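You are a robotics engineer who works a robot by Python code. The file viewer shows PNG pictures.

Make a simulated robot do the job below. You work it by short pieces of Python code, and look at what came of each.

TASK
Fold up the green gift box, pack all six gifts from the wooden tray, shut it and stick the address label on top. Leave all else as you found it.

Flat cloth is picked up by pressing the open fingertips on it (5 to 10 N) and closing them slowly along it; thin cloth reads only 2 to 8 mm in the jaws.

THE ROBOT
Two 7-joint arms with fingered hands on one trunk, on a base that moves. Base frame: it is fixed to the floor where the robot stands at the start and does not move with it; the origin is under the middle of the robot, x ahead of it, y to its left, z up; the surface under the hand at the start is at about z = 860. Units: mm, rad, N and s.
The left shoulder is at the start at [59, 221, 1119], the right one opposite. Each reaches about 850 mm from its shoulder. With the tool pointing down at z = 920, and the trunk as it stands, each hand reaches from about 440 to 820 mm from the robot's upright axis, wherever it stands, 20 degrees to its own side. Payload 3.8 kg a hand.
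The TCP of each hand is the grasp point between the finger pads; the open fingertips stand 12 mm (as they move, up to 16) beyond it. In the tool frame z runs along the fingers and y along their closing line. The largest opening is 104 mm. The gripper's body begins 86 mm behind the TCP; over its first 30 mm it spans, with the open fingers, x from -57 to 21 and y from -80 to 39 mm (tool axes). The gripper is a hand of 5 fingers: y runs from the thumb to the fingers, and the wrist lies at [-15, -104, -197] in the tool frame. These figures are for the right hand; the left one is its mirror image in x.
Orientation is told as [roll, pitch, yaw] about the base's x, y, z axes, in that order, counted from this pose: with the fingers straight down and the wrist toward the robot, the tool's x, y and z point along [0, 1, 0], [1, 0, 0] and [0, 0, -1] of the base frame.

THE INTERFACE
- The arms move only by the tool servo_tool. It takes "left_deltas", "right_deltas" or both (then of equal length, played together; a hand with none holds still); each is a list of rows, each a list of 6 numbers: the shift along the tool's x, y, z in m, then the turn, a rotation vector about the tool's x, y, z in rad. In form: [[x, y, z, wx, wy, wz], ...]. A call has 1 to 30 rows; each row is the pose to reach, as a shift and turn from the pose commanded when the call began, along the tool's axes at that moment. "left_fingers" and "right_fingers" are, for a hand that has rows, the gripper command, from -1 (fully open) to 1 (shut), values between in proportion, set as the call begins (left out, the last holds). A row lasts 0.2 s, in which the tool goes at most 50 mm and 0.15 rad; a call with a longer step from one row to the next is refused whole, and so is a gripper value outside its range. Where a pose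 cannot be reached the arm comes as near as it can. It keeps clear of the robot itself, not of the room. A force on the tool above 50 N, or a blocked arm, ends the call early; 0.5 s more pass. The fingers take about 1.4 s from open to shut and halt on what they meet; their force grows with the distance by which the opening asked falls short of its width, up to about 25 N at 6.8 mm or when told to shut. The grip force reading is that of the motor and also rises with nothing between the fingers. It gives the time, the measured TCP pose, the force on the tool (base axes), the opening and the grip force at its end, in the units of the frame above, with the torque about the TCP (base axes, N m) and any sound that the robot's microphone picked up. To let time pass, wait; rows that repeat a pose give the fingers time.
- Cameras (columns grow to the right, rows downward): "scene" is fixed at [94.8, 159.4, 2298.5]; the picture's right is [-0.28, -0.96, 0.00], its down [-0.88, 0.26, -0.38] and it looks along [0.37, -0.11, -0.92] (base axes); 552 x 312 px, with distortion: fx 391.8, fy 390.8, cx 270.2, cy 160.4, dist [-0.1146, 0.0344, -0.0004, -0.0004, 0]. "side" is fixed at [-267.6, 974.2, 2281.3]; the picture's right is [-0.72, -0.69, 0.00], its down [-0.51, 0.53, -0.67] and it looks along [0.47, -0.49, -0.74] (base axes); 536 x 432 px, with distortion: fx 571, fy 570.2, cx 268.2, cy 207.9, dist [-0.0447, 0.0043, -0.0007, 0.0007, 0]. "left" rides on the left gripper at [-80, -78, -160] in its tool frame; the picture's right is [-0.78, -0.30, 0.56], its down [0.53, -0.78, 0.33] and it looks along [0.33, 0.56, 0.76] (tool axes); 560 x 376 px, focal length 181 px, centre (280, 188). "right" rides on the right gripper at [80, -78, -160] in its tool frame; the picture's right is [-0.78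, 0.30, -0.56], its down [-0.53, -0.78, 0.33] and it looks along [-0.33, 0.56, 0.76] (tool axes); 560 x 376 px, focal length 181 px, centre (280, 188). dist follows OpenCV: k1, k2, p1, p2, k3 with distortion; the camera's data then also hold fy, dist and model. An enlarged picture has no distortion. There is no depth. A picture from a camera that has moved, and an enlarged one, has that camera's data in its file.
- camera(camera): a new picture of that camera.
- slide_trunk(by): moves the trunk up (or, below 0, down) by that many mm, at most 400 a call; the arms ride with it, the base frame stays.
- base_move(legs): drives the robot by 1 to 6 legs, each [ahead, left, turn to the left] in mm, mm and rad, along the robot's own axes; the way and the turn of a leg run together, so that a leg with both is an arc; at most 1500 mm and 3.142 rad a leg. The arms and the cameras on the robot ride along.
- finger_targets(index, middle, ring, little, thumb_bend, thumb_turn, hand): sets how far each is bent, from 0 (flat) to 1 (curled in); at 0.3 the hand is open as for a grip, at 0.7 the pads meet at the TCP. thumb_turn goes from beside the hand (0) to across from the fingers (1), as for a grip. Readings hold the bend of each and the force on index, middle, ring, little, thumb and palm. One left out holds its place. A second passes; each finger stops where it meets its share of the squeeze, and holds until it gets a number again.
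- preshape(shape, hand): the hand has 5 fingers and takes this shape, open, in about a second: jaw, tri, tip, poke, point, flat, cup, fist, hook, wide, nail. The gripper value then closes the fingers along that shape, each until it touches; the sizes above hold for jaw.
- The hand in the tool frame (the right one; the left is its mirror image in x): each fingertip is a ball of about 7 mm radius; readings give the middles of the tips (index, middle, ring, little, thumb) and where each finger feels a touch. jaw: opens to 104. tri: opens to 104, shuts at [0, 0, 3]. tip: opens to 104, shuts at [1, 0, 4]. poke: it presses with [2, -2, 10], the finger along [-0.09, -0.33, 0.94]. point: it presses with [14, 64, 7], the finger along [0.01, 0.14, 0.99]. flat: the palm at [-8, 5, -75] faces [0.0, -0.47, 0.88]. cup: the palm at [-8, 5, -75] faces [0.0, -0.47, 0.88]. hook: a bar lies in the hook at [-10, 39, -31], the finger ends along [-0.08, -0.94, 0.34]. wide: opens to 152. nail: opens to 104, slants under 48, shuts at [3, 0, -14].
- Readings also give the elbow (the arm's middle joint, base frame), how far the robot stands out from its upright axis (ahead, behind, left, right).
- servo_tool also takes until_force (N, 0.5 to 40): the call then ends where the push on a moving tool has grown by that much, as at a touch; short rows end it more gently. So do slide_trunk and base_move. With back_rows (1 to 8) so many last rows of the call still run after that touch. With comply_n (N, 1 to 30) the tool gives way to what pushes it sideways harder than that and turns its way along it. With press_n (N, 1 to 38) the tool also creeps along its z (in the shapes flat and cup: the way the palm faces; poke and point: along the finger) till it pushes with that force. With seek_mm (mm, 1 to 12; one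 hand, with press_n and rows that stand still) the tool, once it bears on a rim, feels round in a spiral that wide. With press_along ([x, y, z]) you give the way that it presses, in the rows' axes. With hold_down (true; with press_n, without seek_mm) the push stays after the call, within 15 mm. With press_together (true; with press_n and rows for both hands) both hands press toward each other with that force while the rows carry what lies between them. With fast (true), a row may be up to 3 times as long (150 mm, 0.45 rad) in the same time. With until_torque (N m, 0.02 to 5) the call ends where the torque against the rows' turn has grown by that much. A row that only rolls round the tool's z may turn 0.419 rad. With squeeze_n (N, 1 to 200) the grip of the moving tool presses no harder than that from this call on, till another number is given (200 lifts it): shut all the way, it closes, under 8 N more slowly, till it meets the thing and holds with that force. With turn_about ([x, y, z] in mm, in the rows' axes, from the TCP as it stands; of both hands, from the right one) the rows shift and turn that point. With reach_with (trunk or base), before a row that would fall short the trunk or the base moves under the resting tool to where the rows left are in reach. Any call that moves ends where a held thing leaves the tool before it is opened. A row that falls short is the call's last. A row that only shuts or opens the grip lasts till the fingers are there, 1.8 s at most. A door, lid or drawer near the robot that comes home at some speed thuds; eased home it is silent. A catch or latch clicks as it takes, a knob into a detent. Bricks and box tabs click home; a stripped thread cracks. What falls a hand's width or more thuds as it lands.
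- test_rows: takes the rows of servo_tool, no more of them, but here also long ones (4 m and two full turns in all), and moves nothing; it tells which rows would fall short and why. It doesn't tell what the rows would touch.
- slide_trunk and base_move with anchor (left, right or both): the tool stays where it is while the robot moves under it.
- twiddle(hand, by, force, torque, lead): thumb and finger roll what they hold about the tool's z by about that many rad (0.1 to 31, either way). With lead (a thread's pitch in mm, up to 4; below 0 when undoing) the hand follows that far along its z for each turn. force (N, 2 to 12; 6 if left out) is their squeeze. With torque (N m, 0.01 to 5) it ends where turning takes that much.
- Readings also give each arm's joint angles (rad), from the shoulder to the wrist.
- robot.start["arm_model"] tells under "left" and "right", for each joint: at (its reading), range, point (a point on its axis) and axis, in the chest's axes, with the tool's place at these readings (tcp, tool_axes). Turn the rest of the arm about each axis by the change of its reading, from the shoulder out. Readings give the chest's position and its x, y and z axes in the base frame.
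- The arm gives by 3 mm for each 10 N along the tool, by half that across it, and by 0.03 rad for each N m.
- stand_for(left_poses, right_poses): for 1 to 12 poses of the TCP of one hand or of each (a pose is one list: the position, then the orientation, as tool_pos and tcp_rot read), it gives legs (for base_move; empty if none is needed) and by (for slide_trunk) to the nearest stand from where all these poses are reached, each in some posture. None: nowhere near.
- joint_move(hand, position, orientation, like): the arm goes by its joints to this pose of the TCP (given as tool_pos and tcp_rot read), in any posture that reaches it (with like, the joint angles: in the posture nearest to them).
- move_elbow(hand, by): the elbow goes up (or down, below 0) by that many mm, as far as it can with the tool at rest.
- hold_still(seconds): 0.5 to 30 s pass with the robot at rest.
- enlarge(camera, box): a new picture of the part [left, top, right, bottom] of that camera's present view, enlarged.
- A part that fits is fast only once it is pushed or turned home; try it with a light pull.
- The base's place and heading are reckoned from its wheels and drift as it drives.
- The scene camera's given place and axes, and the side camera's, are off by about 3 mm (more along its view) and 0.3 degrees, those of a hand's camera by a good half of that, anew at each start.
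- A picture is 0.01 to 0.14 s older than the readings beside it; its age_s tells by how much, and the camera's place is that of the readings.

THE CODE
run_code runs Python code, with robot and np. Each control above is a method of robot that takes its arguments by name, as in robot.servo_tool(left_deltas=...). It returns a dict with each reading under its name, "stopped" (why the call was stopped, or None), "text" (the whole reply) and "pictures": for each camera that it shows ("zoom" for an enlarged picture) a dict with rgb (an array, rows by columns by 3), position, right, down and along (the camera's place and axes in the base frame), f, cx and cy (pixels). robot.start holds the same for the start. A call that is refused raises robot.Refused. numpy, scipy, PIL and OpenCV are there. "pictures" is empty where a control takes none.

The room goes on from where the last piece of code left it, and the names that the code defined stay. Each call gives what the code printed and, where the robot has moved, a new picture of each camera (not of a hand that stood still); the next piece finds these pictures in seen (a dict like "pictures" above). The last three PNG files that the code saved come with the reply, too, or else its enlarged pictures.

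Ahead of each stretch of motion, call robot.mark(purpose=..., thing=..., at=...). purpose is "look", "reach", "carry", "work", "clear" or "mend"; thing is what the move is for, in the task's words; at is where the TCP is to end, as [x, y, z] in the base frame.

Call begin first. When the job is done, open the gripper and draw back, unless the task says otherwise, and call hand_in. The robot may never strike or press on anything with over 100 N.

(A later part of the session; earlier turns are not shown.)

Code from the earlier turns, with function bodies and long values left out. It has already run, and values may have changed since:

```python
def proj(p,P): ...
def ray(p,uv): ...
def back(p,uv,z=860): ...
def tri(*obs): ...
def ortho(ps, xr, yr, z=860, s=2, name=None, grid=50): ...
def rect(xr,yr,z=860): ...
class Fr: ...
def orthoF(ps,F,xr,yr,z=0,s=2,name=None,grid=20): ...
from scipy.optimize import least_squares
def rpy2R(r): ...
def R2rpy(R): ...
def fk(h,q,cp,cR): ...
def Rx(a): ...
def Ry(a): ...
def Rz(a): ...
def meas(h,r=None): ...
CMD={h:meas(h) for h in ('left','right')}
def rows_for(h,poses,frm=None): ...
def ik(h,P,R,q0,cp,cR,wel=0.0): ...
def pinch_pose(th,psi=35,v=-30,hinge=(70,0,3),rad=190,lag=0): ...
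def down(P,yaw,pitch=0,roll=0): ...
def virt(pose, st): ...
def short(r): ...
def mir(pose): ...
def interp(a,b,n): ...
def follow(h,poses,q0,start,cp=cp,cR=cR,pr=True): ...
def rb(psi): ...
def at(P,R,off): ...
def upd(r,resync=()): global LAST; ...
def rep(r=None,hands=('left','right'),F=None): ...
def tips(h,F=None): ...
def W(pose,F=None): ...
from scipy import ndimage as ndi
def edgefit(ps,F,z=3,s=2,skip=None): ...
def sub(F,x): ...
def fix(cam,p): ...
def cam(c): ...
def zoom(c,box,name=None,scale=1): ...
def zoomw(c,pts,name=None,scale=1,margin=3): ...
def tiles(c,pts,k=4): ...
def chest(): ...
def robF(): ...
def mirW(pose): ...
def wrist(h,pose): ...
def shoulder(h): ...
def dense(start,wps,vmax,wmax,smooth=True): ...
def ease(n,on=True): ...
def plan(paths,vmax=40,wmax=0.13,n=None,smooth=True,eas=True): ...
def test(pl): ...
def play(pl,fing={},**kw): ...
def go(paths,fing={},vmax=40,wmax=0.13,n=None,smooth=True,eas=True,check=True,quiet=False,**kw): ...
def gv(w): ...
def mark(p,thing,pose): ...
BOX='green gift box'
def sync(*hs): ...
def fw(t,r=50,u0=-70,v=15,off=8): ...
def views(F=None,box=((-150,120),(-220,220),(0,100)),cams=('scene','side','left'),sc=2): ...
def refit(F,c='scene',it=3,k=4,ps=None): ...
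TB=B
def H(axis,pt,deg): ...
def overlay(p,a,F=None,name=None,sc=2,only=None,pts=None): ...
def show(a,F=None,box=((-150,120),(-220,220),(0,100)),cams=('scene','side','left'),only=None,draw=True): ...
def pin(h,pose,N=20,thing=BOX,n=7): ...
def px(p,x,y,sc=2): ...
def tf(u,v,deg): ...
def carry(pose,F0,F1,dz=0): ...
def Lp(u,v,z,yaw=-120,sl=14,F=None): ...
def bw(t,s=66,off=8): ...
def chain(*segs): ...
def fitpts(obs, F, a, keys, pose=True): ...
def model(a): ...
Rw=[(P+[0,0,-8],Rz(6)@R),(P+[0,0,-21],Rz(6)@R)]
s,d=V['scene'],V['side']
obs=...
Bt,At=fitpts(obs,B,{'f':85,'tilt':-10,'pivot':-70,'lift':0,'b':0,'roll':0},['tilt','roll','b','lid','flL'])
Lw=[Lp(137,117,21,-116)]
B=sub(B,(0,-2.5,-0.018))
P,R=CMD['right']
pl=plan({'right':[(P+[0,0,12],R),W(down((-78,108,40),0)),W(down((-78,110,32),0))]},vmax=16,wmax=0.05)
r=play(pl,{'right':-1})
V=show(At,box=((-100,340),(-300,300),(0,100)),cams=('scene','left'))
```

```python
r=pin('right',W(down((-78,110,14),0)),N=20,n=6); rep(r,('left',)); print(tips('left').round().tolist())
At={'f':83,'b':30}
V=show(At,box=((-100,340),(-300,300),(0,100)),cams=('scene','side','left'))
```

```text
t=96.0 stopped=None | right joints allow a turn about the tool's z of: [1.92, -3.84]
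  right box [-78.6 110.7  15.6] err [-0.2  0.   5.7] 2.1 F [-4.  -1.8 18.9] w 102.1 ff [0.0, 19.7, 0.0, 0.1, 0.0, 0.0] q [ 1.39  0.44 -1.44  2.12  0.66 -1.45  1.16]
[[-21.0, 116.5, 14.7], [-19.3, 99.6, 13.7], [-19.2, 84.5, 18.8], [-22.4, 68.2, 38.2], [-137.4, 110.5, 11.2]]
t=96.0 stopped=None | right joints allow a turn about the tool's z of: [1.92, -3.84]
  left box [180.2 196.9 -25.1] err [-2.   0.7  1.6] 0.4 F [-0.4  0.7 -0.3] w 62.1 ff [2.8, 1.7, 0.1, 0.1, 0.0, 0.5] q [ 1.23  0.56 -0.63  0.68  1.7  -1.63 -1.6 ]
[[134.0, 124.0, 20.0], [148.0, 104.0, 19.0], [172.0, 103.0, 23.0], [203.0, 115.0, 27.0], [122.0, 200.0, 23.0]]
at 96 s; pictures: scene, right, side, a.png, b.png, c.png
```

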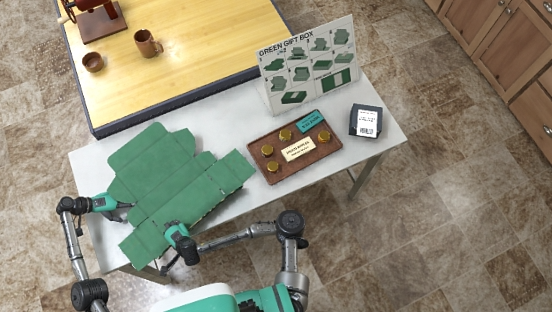

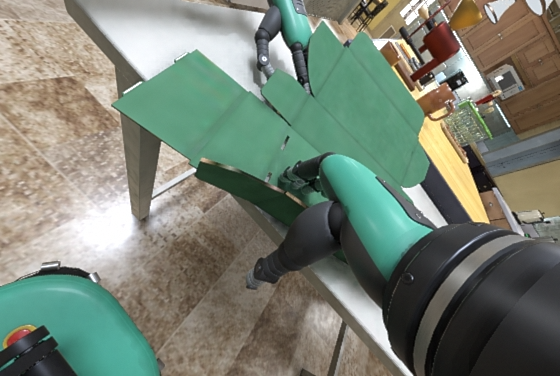

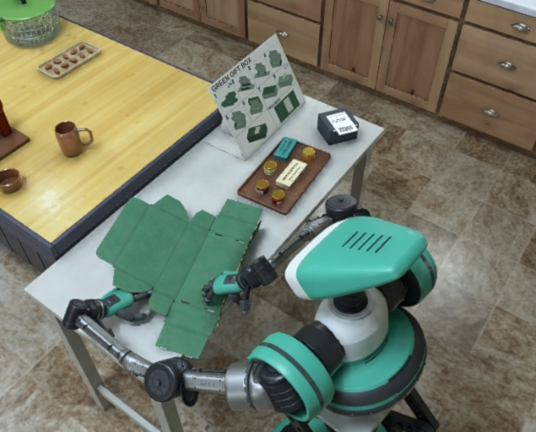

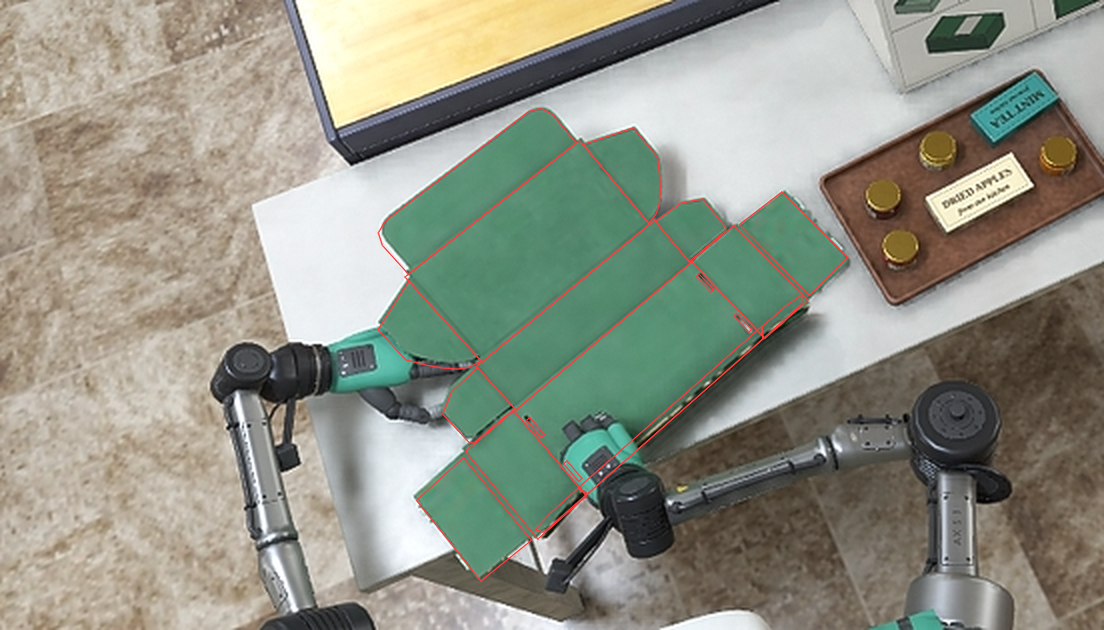

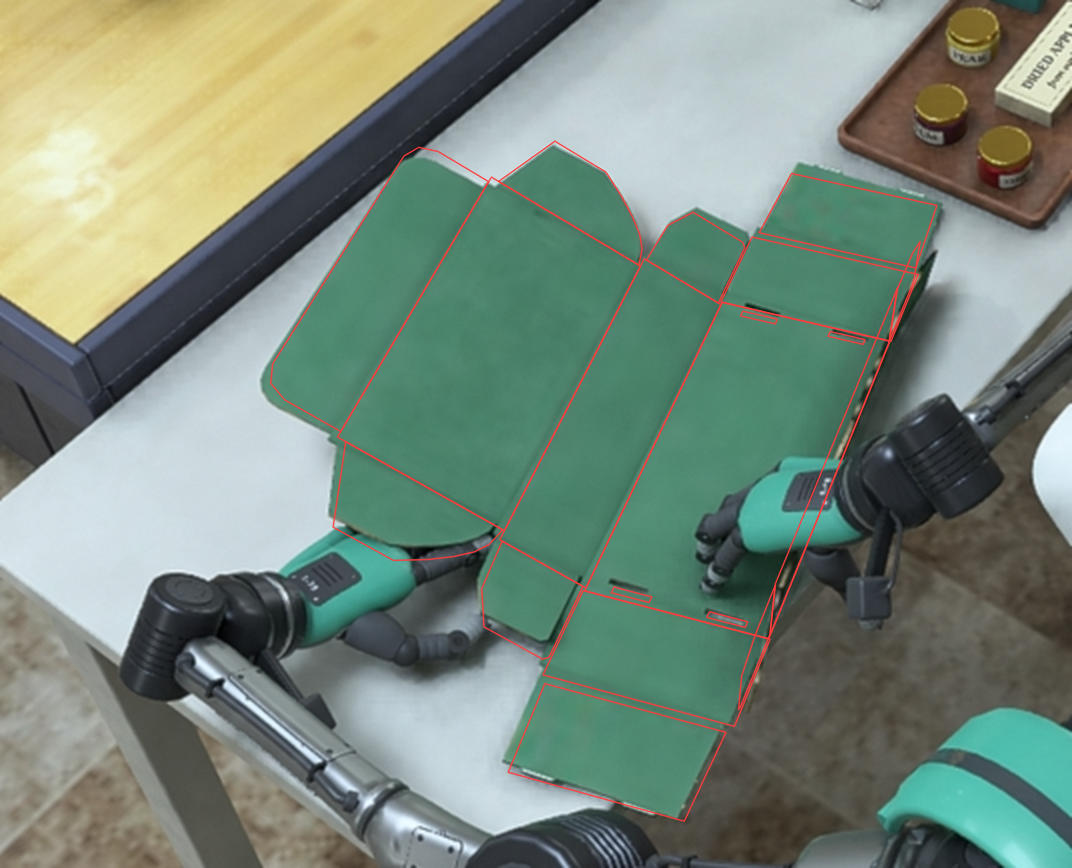

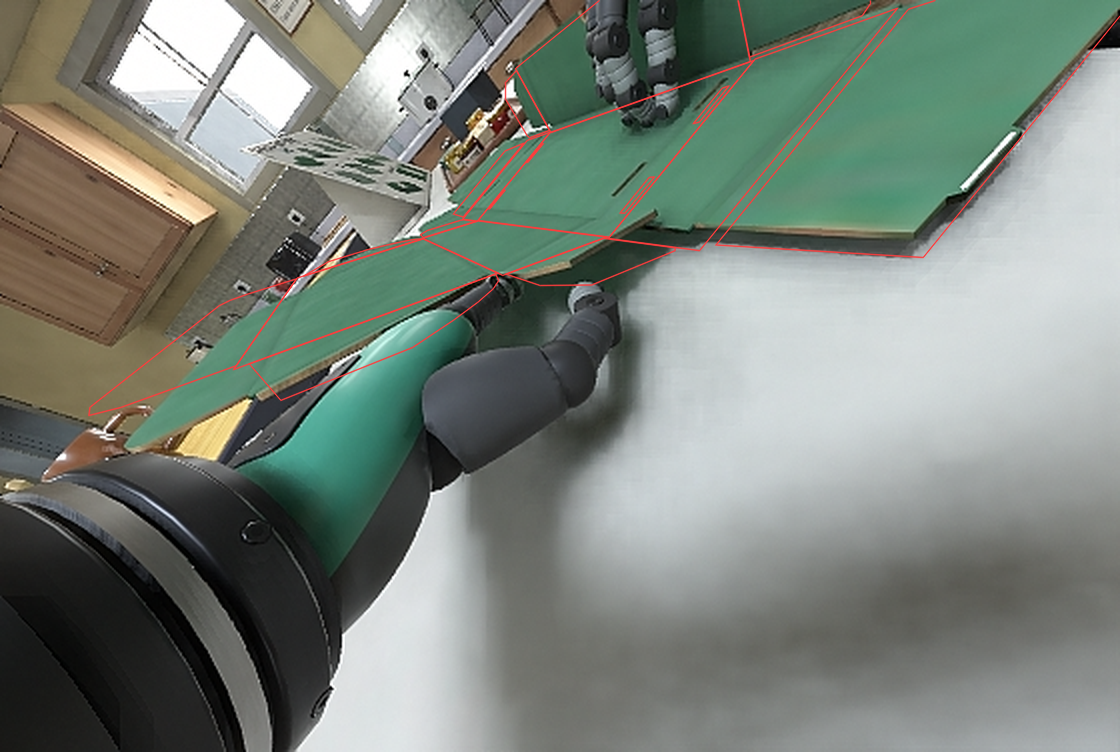

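```python
mark('work',BOX,CMD['right'])
r=upd(robot.servo_tool(right_deltas=[[0]*6]*4,press_n=30,hold_down=True)); P,R=meas('right'); CMD['right']=(P-0.3*30*R[:,2],CMD['right'][1]); rep(r); print(tips('right').round().tolist())
Lw=[Lp(bw(t,68)[0],119,bw(t,68)[1]+2,-116,16) for t in (35,50,65)]
mark('work','back wall of the green gift box',Lw[-1])
r=go({'left':Lw},vmax=10,wmax=0.05); rep(r,('right',)); print(tips('left').round().tolist())
At={'f':83,'b':62}
V=show(At,box=((-100,240),(-300,300),(0,200)),cams=('scene','side','left'))
```

```text
t=97.0 stopped=stopped in row 3 (left hand): the held thing left the tool; the commanded pose is now the measured one | right joints allow a turn about the tool's z of: [1.92, -3.84] | stopped in row 3 (left hand): the held thing left the tool; the commanded pose is now the measured one
  left box [183.1 195.5 -26.8] err [ 0.9 -0.7 -0.1] 0.4 F [ 1.2  0.4 -0.3] w 62.7 ff [0.9, 0.1, 0.0, 0.1, 0.0, 1.0] q [ 1.23  0.56 -0.64  0.68  1.7  -1.63 -1.6 ]
  right box [-75.5 111.6  17. ] err [ 0.6 -0.1 -9. ] 3.6 F [-2.6 -0.8  5.9] w 102.2 ff [0.0, 7.2, 0.1, 0.0, 0.0, 0.0] q [ 1.39  0.44 -1.44  2.13  0.63 -1.44  1.18]
[[-18.0, 117.0, 18.0], [-19.0, 101.0, 16.0], [-16.0, 85.0, 22.0], [-20.0, 69.0, 41.0], [-134.0, 111.0, 11.0]]
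t=98.3 stopped=stopped in row 5 (left hand): the held thing left the tool; the commanded pose is now the measured one | left joints allow a turn about the tool's z of: [0.175, -4.014] | stopped in row 5 (left hand): the held thing left the tool; the commanded pose is now the measured one
  left box [178.6 193.4  -6.3] err [0. 0. 0.] 0.0 F [ 1.1  1.  -1. ] w 63.1 ff [0.9, 0.0, 0.0, 0.0, 0.0, 1.2] q [ 1.23  0.58 -0.63  0.77  1.69 -1.65 -1.53]
t=98.3 stopped=stopped in row 5 (left hand): the held thing left the tool; the commanded pose is now the measured one | left joints allow a turn about the tool's z of: [0.175, -4.014] | stopped in row 5 (left hand): the held thing left the tool; the commanded pose is now the measured one
  right box [-75.4 110.5  19.5] err [ 0.7 -1.1 -6.5] 4.6 F [-3.3 -0.7  5.4] w 102.2 ff [0.0, 5.8, 0.0, 0.1, 0.1, 0.1] q [ 1.39  0.44 -1.44  2.15  0.61 -1.45  1.18]
[[129.0, 118.0, 37.0], [145.0, 99.0, 36.0], [169.0, 98.0, 38.0], [199.0, 110.0, 44.0], [119.0, 196.0, 40.0]]
at 98 s; pictures: scene, right, left, side, a.png, b.png, c.png
```

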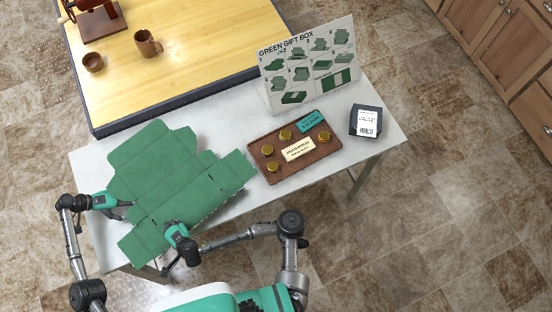

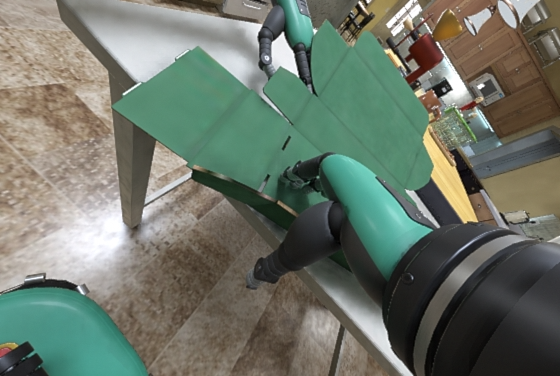

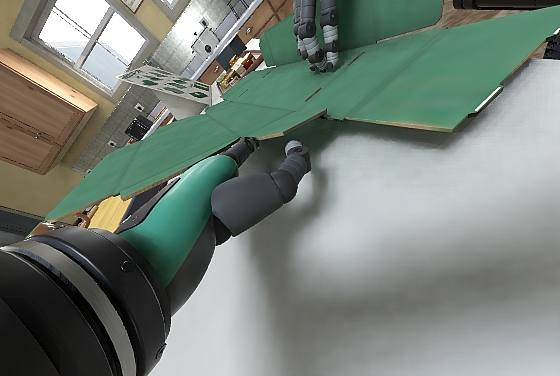

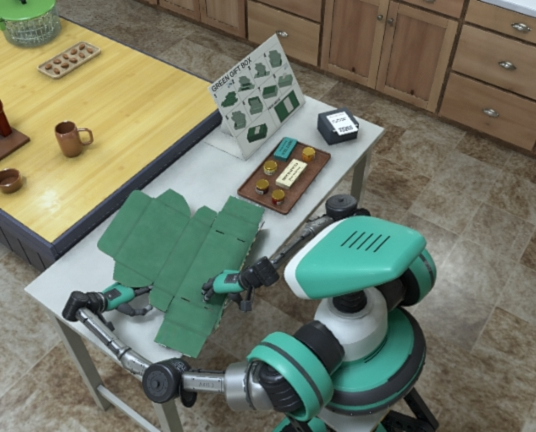

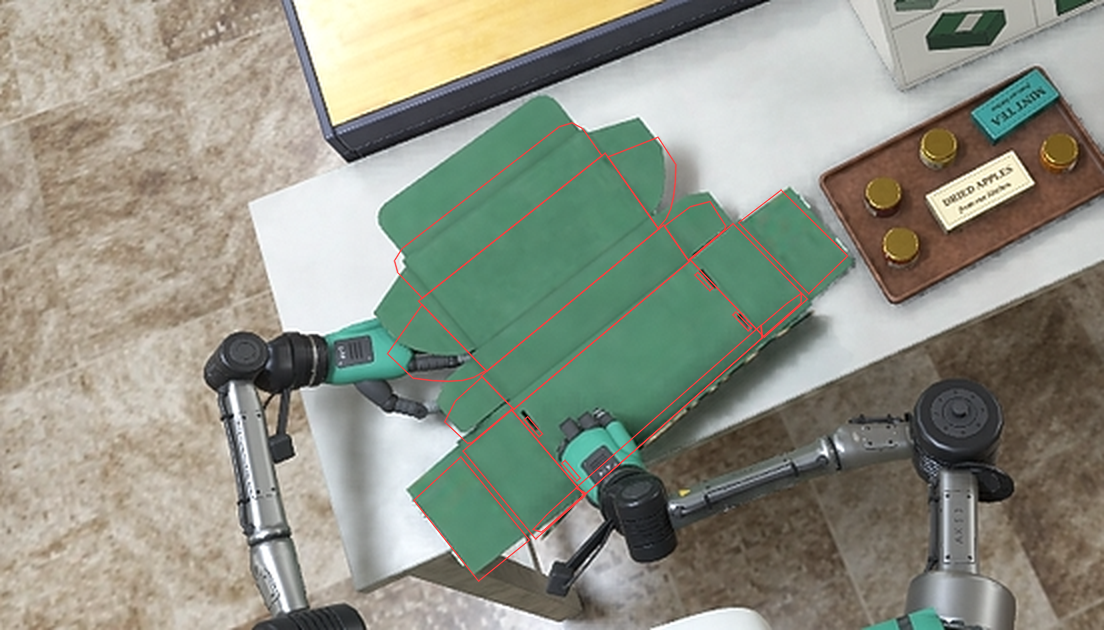

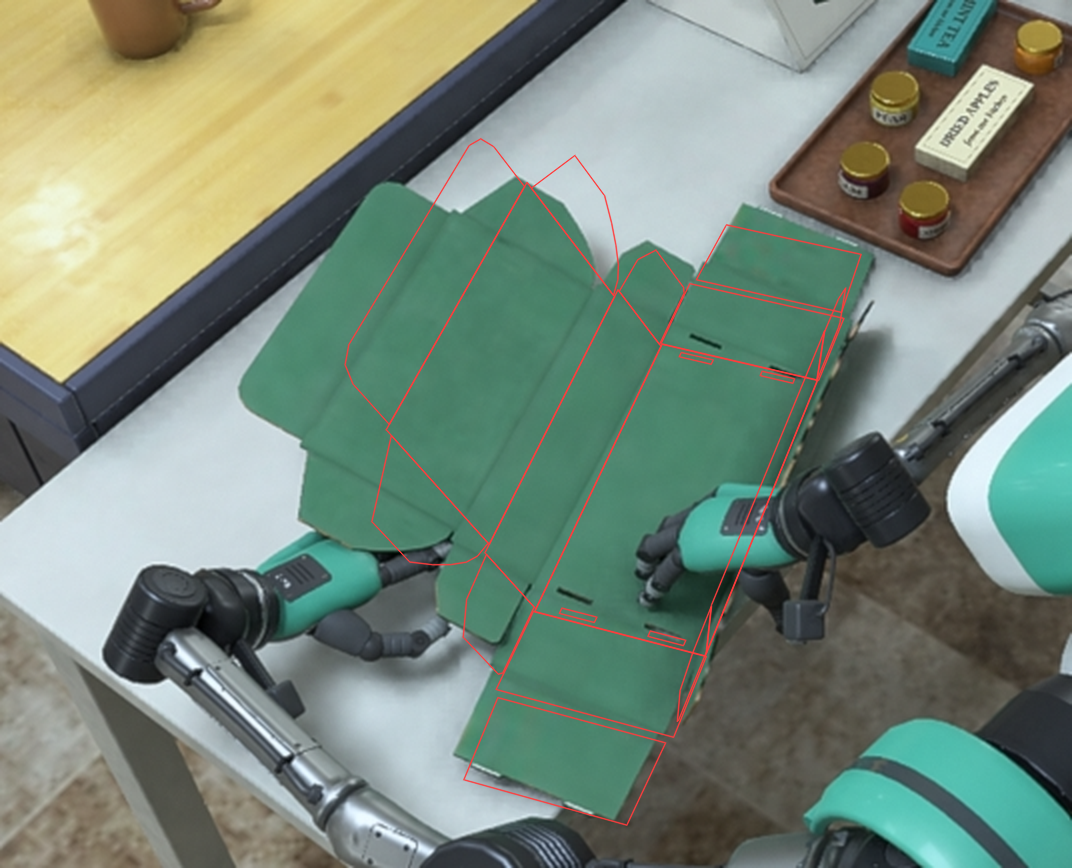

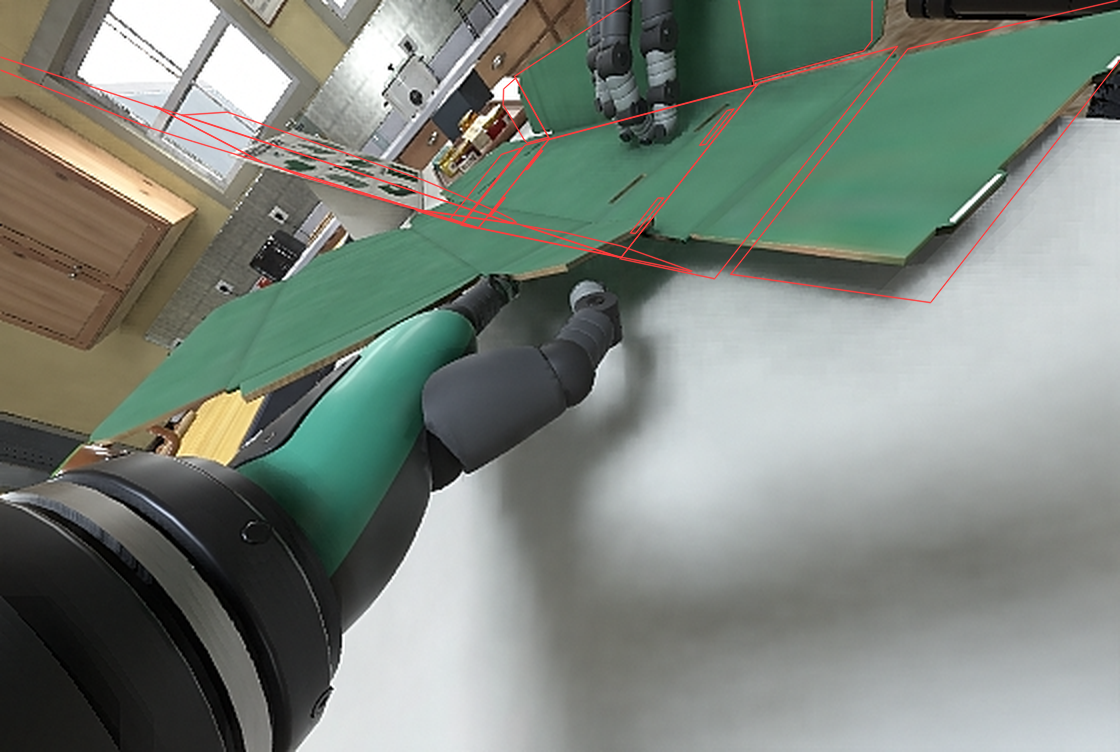

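```python
sync('left','right')
Lw=[Lp(122,118,50,-112,5)]
print(np.linalg.norm(wrist('left',Lw[0])-shoulder('left')))
mark('work','back wall of the green gift box',Lw[-1])
r=go({'left':Lw},vmax=10,wmax=0.05)
if r['stopped']:
    sync('right'); r=go({'left':Lw},vmax=10,wmax=0.05)
rep(r,('right',)); print(tips('left').round().tolist(),tips('right').round().tolist())
```

```text
587.113073313811
t=99.9 stopped=stopped in row 6 (left hand): the held thing left the tool; the commanded pose is now the measured one | left joints allow a turn about the tool's z of: [0.349, -4.014] | stopped in row 6 (left hand): the held thing left the tool; the commanded pose is now the measured one
  left box [166.6 188.8 -10.9] err [0. 0. 0.] 0.0 F [-0.3  0.1 -1.1] w 62.7 ff [0.9, 0.3, 0.1, 0.0, 0.0, 0.0] q [ 1.12  0.61 -0.55  0.86  1.77 -1.6  -1.5 ]
t=100.7 stopped=None | left joints allow a turn about the tool's z of: [0.349, -4.014]
  left box [162.3 188.2  -9.2] err [0.  1.5 1.6] 0.3 F [-0.5  0.3 -1.7] w 62.6 ff [1.5, 0.0, 0.0, 0.1, 0.1, 0.1] q [ 1.08  0.62 -0.51  0.87  1.82 -1.59 -1.5 ]
t=100.7 stopped=None | left joints allow a turn about the tool's z of: [0.349, -4.014]
  right box [-74.9 111.6  23.6] err [-0.  -0.1  0.8] 0.0 F [-0.1  0.3  2.3] w 101.9 ff [0.1, 3.5, 0.0, 0.0, 0.0, 0.1] q [ 1.39  0.44 -1.44  2.15  0.61 -1.45  1.18]
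[[123.0, 118.0, 50.0], [140.0, 101.0, 51.0], [164.0, 101.0, 51.0], [193.0, 116.0, 52.0], [106.0, 195.0, 42.0]] [[-17.0, 117.0, 26.0], [-15.0, 100.0, 24.0], [-16.0, 85.0, 30.0], [-20.0, 69.0, 49.0], [-133.0, 113.0, 16.0]]
at 101 s; pictures: scene, left, side
```

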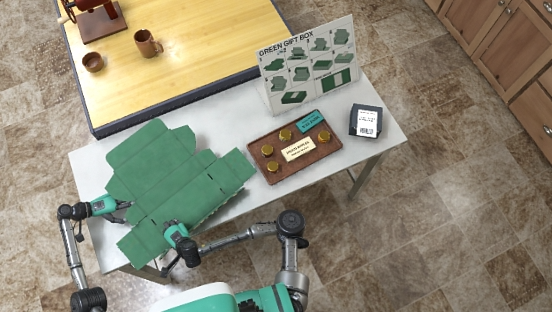

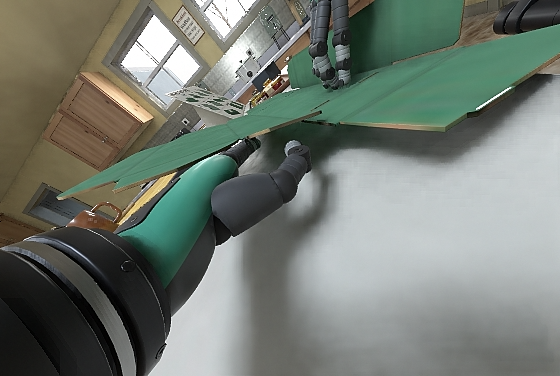

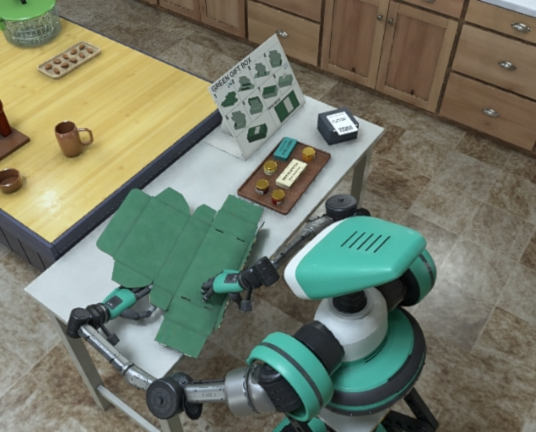

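```python
sync('right')
r=pin('right',W(down((-77,110,13),0)),N=27,n=7); rep(r,('left',)); print(tips('left').round().tolist())
At={'f':83,'b':52}
V=show(At,box=((-100,240),(-300,300),(0,200)),cams=('scene','side','left'))
```

```text
t=103.2 stopped=None | right joints allow a turn about the tool's z of: [1.92, -3.84]
  right box [-73.8 111.7   9.7] err [-0.5  0.   7.6] 3.6 F [-2.  -0.5 25.4] w 102.5 ff [0.0, 25.4, 0.1, 0.0, 0.0, 0.0] q [ 1.37  0.44 -1.44  2.12  0.61 -1.42  1.16]
[[-16.2, 117.7, 10.2], [-12.3, 100.4, 10.8], [-14.4, 85.7, 14.4], [-18.0, 69.4, 33.7], [-133.9, 112.0, 4.0]]
t=103.2 stopped=None | right joints allow a turn about the tool's z of: [1.92, -3.84]
  left box [163.  188.4  -9.8] err [0.7 1.7 1. ] 0.5 F [ 2.   1.7 -5.4] w 60.9 ff [4.9, 0.0, 0.0, 0.1, 0.2, 0.0] q [ 1.08  0.62 -0.51  0.87  1.82 -1.59 -1.5 ]
[[124.0, 120.0, 43.0], [140.0, 101.0, 50.0], [164.0, 101.0, 50.0], [194.0, 116.0, 51.0], [111.0, 194.0, 43.0]]
at 103 s; pictures: scene, right, side, a.png, b.png, c.png
```

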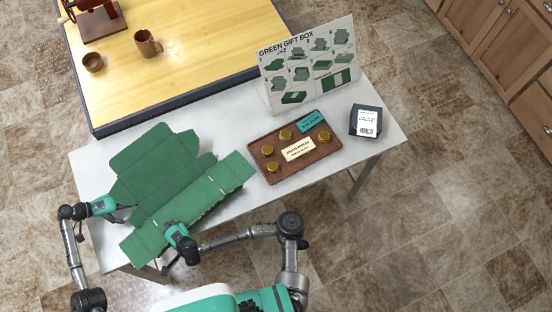

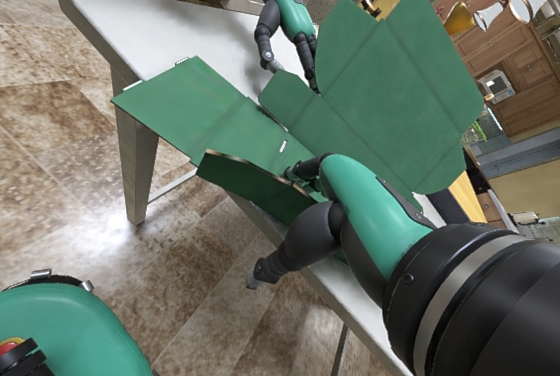

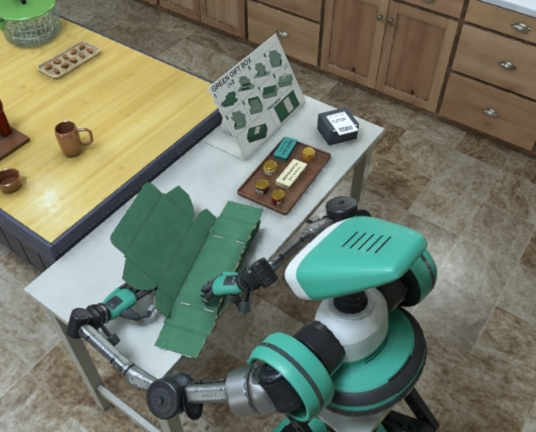

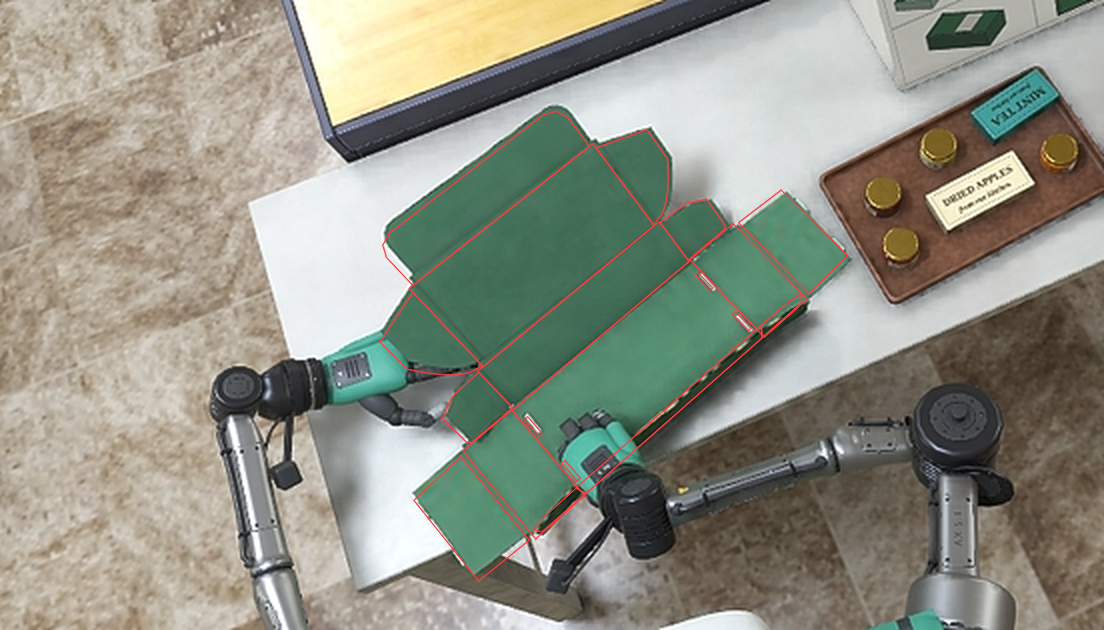

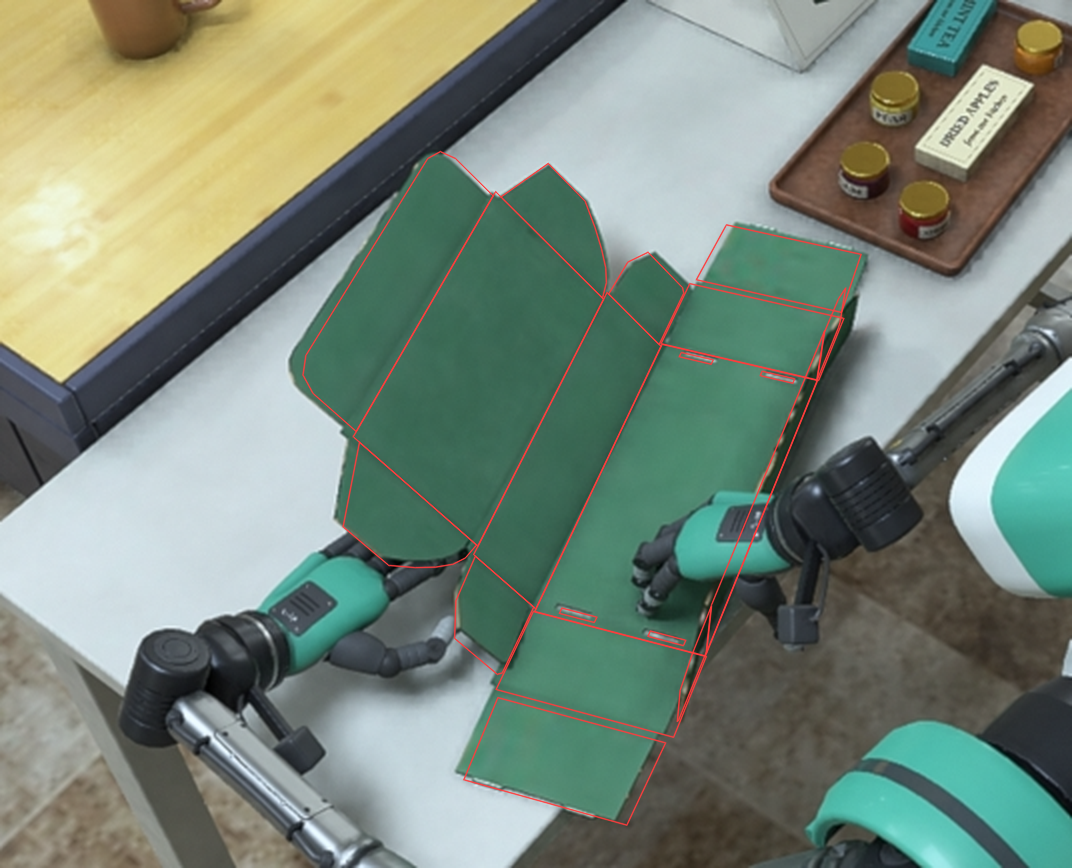

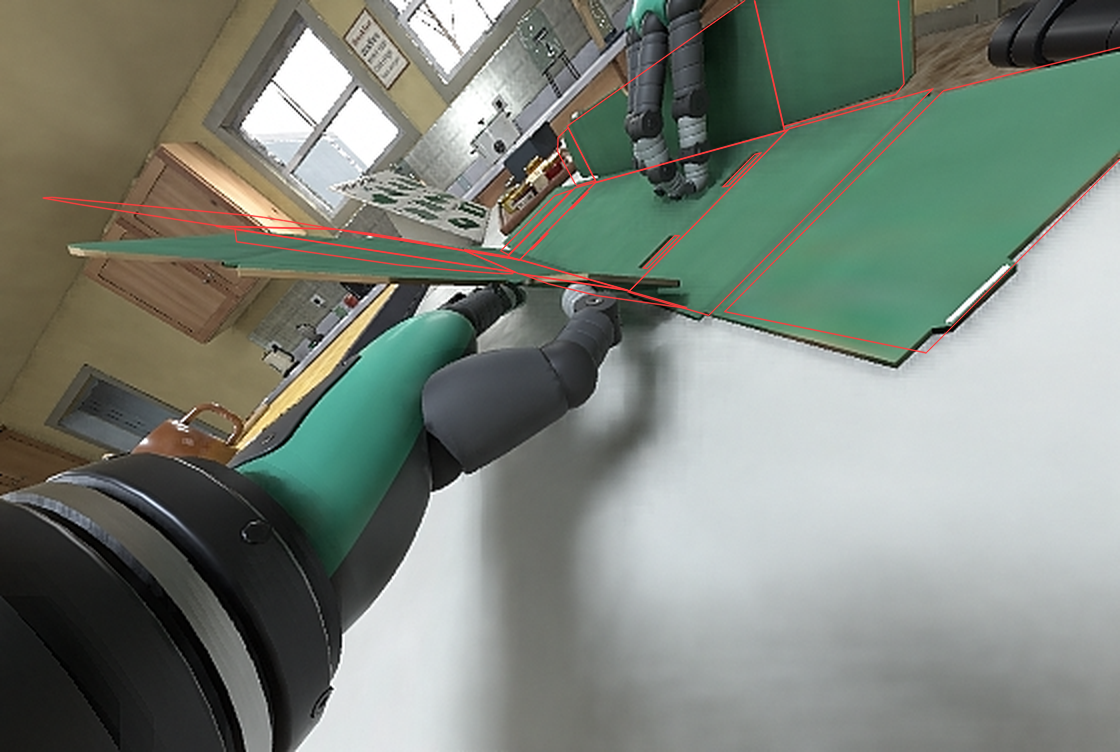

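```python
def wingfit(F,sides=(1,-1),c='scene',it=3,pr=True):
    ps=tiles(c,F.w(rect((-90,90),(-330,330),0)),4); s=2; xr=(-110,110); yr=(-330,330)
    for _ in range(it):
        im=orthoF(ps,F,xr,yr,z=3.5,s=s,grid=0).astype(float)
        g=ndi.gaussian_filter((im[...,1]-im[...,0])/(im.sum(2)+30),1); A=[];b=[]
        for sd in sides:
            segs=[((-67,222),(-63.5,286),(-1,0)),((67,222),(63.5,286),(1,0)),((-20,288.5),(20,288.5),(0,1)),((-61,288.5),(-53,288.5),(0,1)),((53,288.5),(61,288.5),(0,1))]
            for p,q,n in segs:
                p=np.array(p)*[1,sd];q=np.array(q)*[1,sd];n=np.array(n)*[1,sd]
                for a in np.linspace(0,1,int(np.linalg.norm(q-p)/3)+1):
                    cc=p+a*(q-p); d=np.arange(-12,12,0.25); X=cc+d[:,None]*n; rc=[(xr[1]-X[:,0])*s,(yr[1]-X[:,1])*s]
                    v=ndi.map_coordinates(g,rc,order=1); br=ndi.map_coordinates(im.sum(2),rc,order=1)
                    if v[:8].min()<0.09 or v[-8:].max()>0.04 or br[:8].min()<120: continue
                    k=np.argmax(v<(v[:8].mean()+v[-8:].mean())/2); A.append([n[0],n[1],-cc[1]*n[0]+cc[0]*n[1]]); b.append(d[k])
        A=np.array(A);b=np.array(b)
        r=least_squares(lambda x:np.r_[A@x-b,0.01*x[:2],x[2]],np.zeros(3),loss='soft_l1',f_scale=0.5); F=sub(F,r.x)
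    if pr: print('wingfit',TB.l(F.o).round(1),round(np.degrees(F.a-TB.a),2),len(b),np.median(np.abs(r.fun)).round(2))
    return F
B=wingfit(B); B2=B
Lw=[Lp(bw(t,67,3)[0],120,bw(t,67,3)[1],yw,sl) for t,yw,sl in ((62,-118,7),(78,-123,9),(92,-124,10),(105,-124,10))]
mark('work','back wall of the green gift box',Lw[-1])
r=go({'left':Lw},vmax=9,wmax=0.06); rep(r,('right',)); print(tips('left').round().tolist())
B=wingfit(B); B2=B
At={'f':83,'b':100}
V=show(At,box=((-100,140),(-300,300),(0,260)),cams=('scene','side','left'))
```

```text
wingfit [ 6.  -1.2  0. ] 18.08 126 0.25
t=105.3 stopped=None | left joints allow a turn about the tool's z of: [0.524, -4.538]
  left box [113.3 183.7  16.3] err [1.2 0.7 1.8] 0.8 F [ 6.3  1.  -0.6] w 64.6 ff [5.5, 0.0, 0.0, 0.1, 0.0, 0.1] q [ 1.1   0.62 -0.55  1.02  1.79 -1.73 -1.46]
t=105.3 stopped=None | left joints allow a turn about the tool's z of: [0.524, -4.538]
  right box [-75.  112.4   9.7] err [2.1 0.8 7.6] 3.8 F [ 0.7 -0.7 25.8] w 102.3 ff [0.0, 26.6, 0.1, 0.0, 0.1, 0.0] q [ 1.37  0.44 -1.44  2.12  0.61 -1.42  1.16]
[[63.0, 118.0, 67.0], [71.0, 99.0, 69.0], [95.0, 94.0, 70.0], [126.0, 103.0, 73.0], [59.0, 198.0, 66.0]]
wingfit [ 6.  -1.2  0. ] 18.07 127 0.25
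at 105 s; pictures: scene, left, side, a.png, b.png, c.png
```

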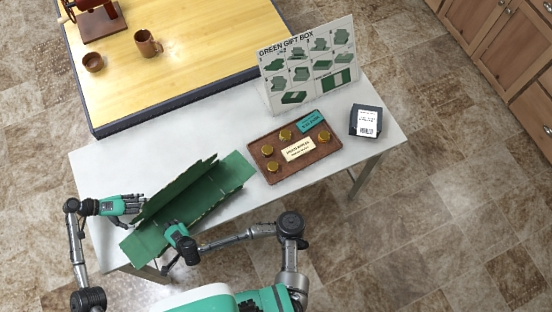

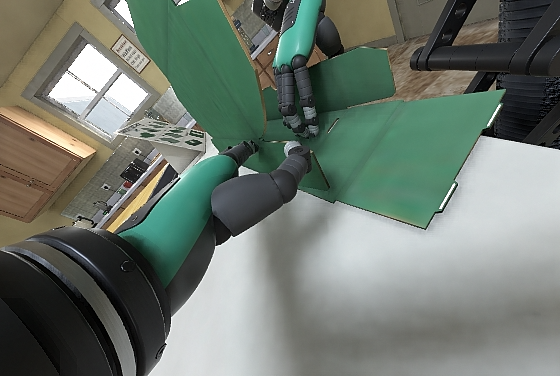

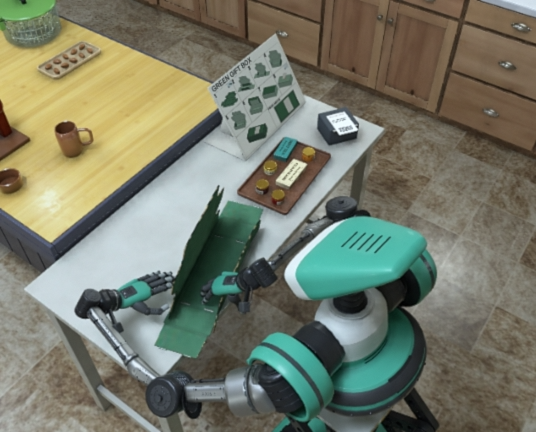

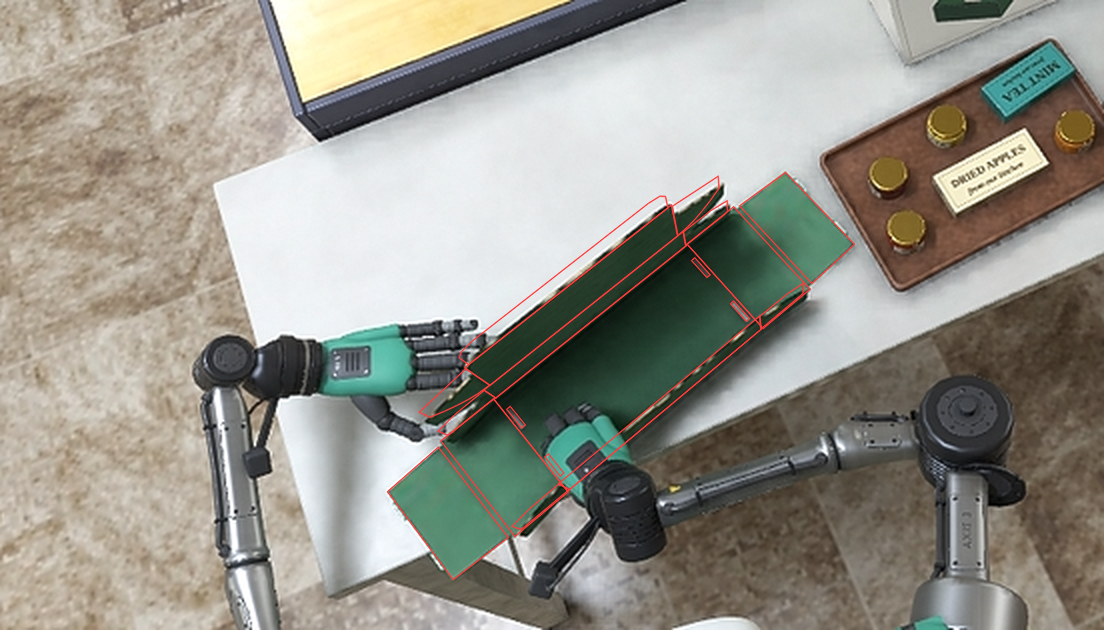

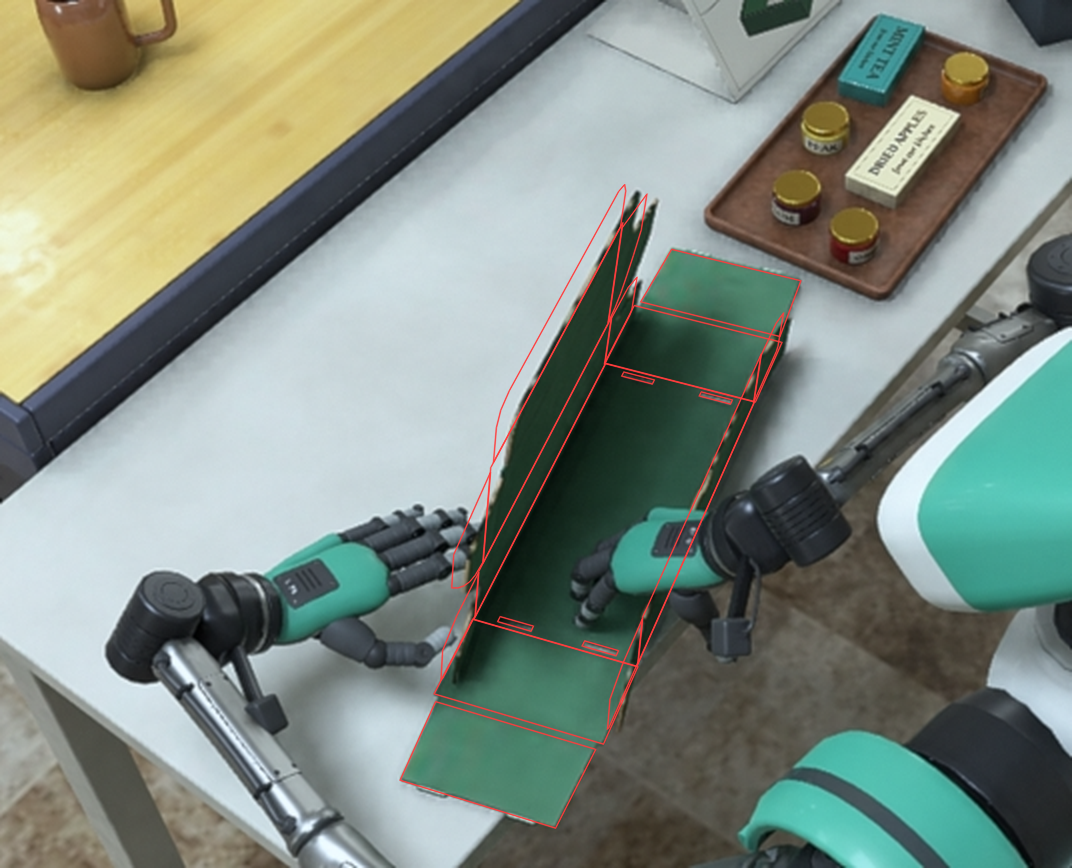

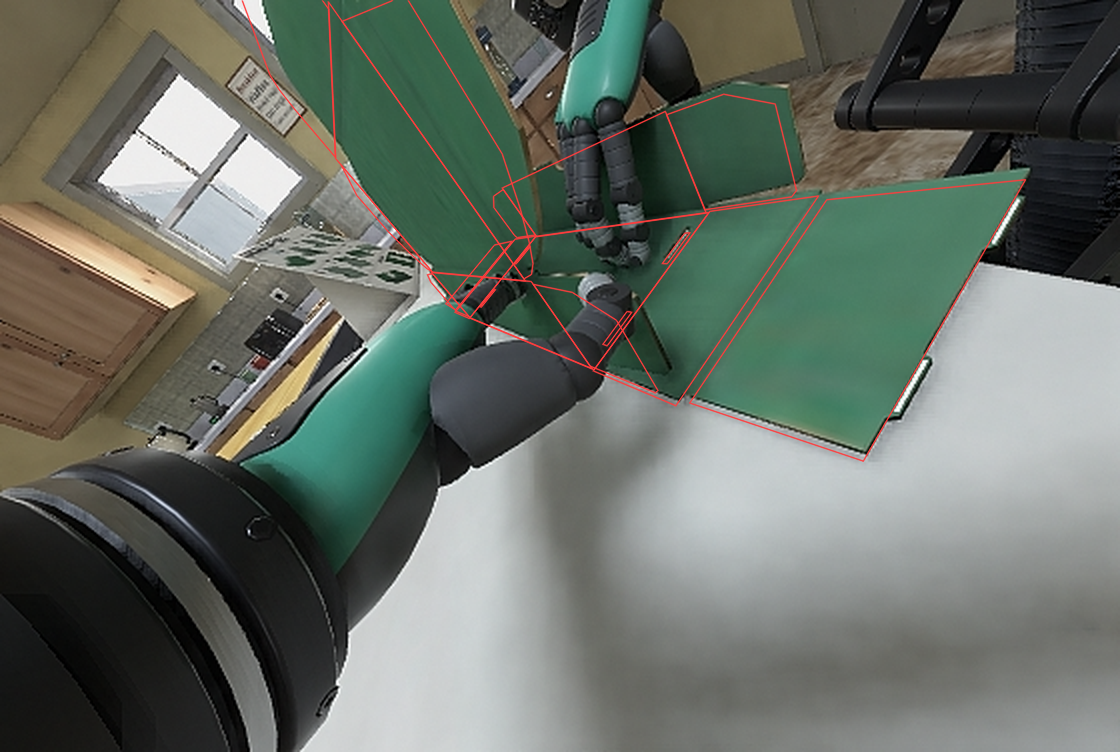

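```python
Lw=[Lp(bw(t,66,1)[0],120,bw(t,66,1)[1],yw,sl) for t,yw,sl in ((120,-126,12),(135,-128,14),(148,-128,16))]
mark('work','back wall of the green gift box',Lw[-1])
r=go({'left':Lw},vmax=8,wmax=0.06); rep(r,('right',)); print(tips('left').round().tolist())
At={'f':83,'b':142}
V=show(At,box=((-150,100),(-300,300),(0,200)),cams=('scene','side','left'))
```

```text
t=107.2 stopped=None | left joints allow a turn about the tool's z of: [1.571, -4.189]
  left box [ 80.5 183.5   1.4] err [2.  0.5 7.5] 2.0 F [9.  2.3 5.2] w 70.8 ff [9.0, 0.7, 0.0, 0.1, 0.0, 0.1] q [ 1.01  0.66 -0.56  1.22  1.77 -1.71 -1.42]
t=107.2 stopped=None | left joints allow a turn about the tool's z of: [1.571, -4.189]
  right box [-75.8 109.7  11.1] err [ 1.3 -1.8  9. ] 3.7 F [-0.8 -0.6 27. ] w 102.2 ff [0.0, 27.3, 0.1, 0.0, 0.1, 0.5] q [ 1.37  0.44 -1.44  2.12  0.61 -1.42  1.16]
[[22.0, 116.0, 50.0], [30.0, 98.0, 47.0], [53.0, 93.0, 49.0], [85.0, 99.0, 54.0], [25.0, 202.0, 48.0]]
at 107 s; pictures: scene, left, side, a.png, b.png, c.png
```

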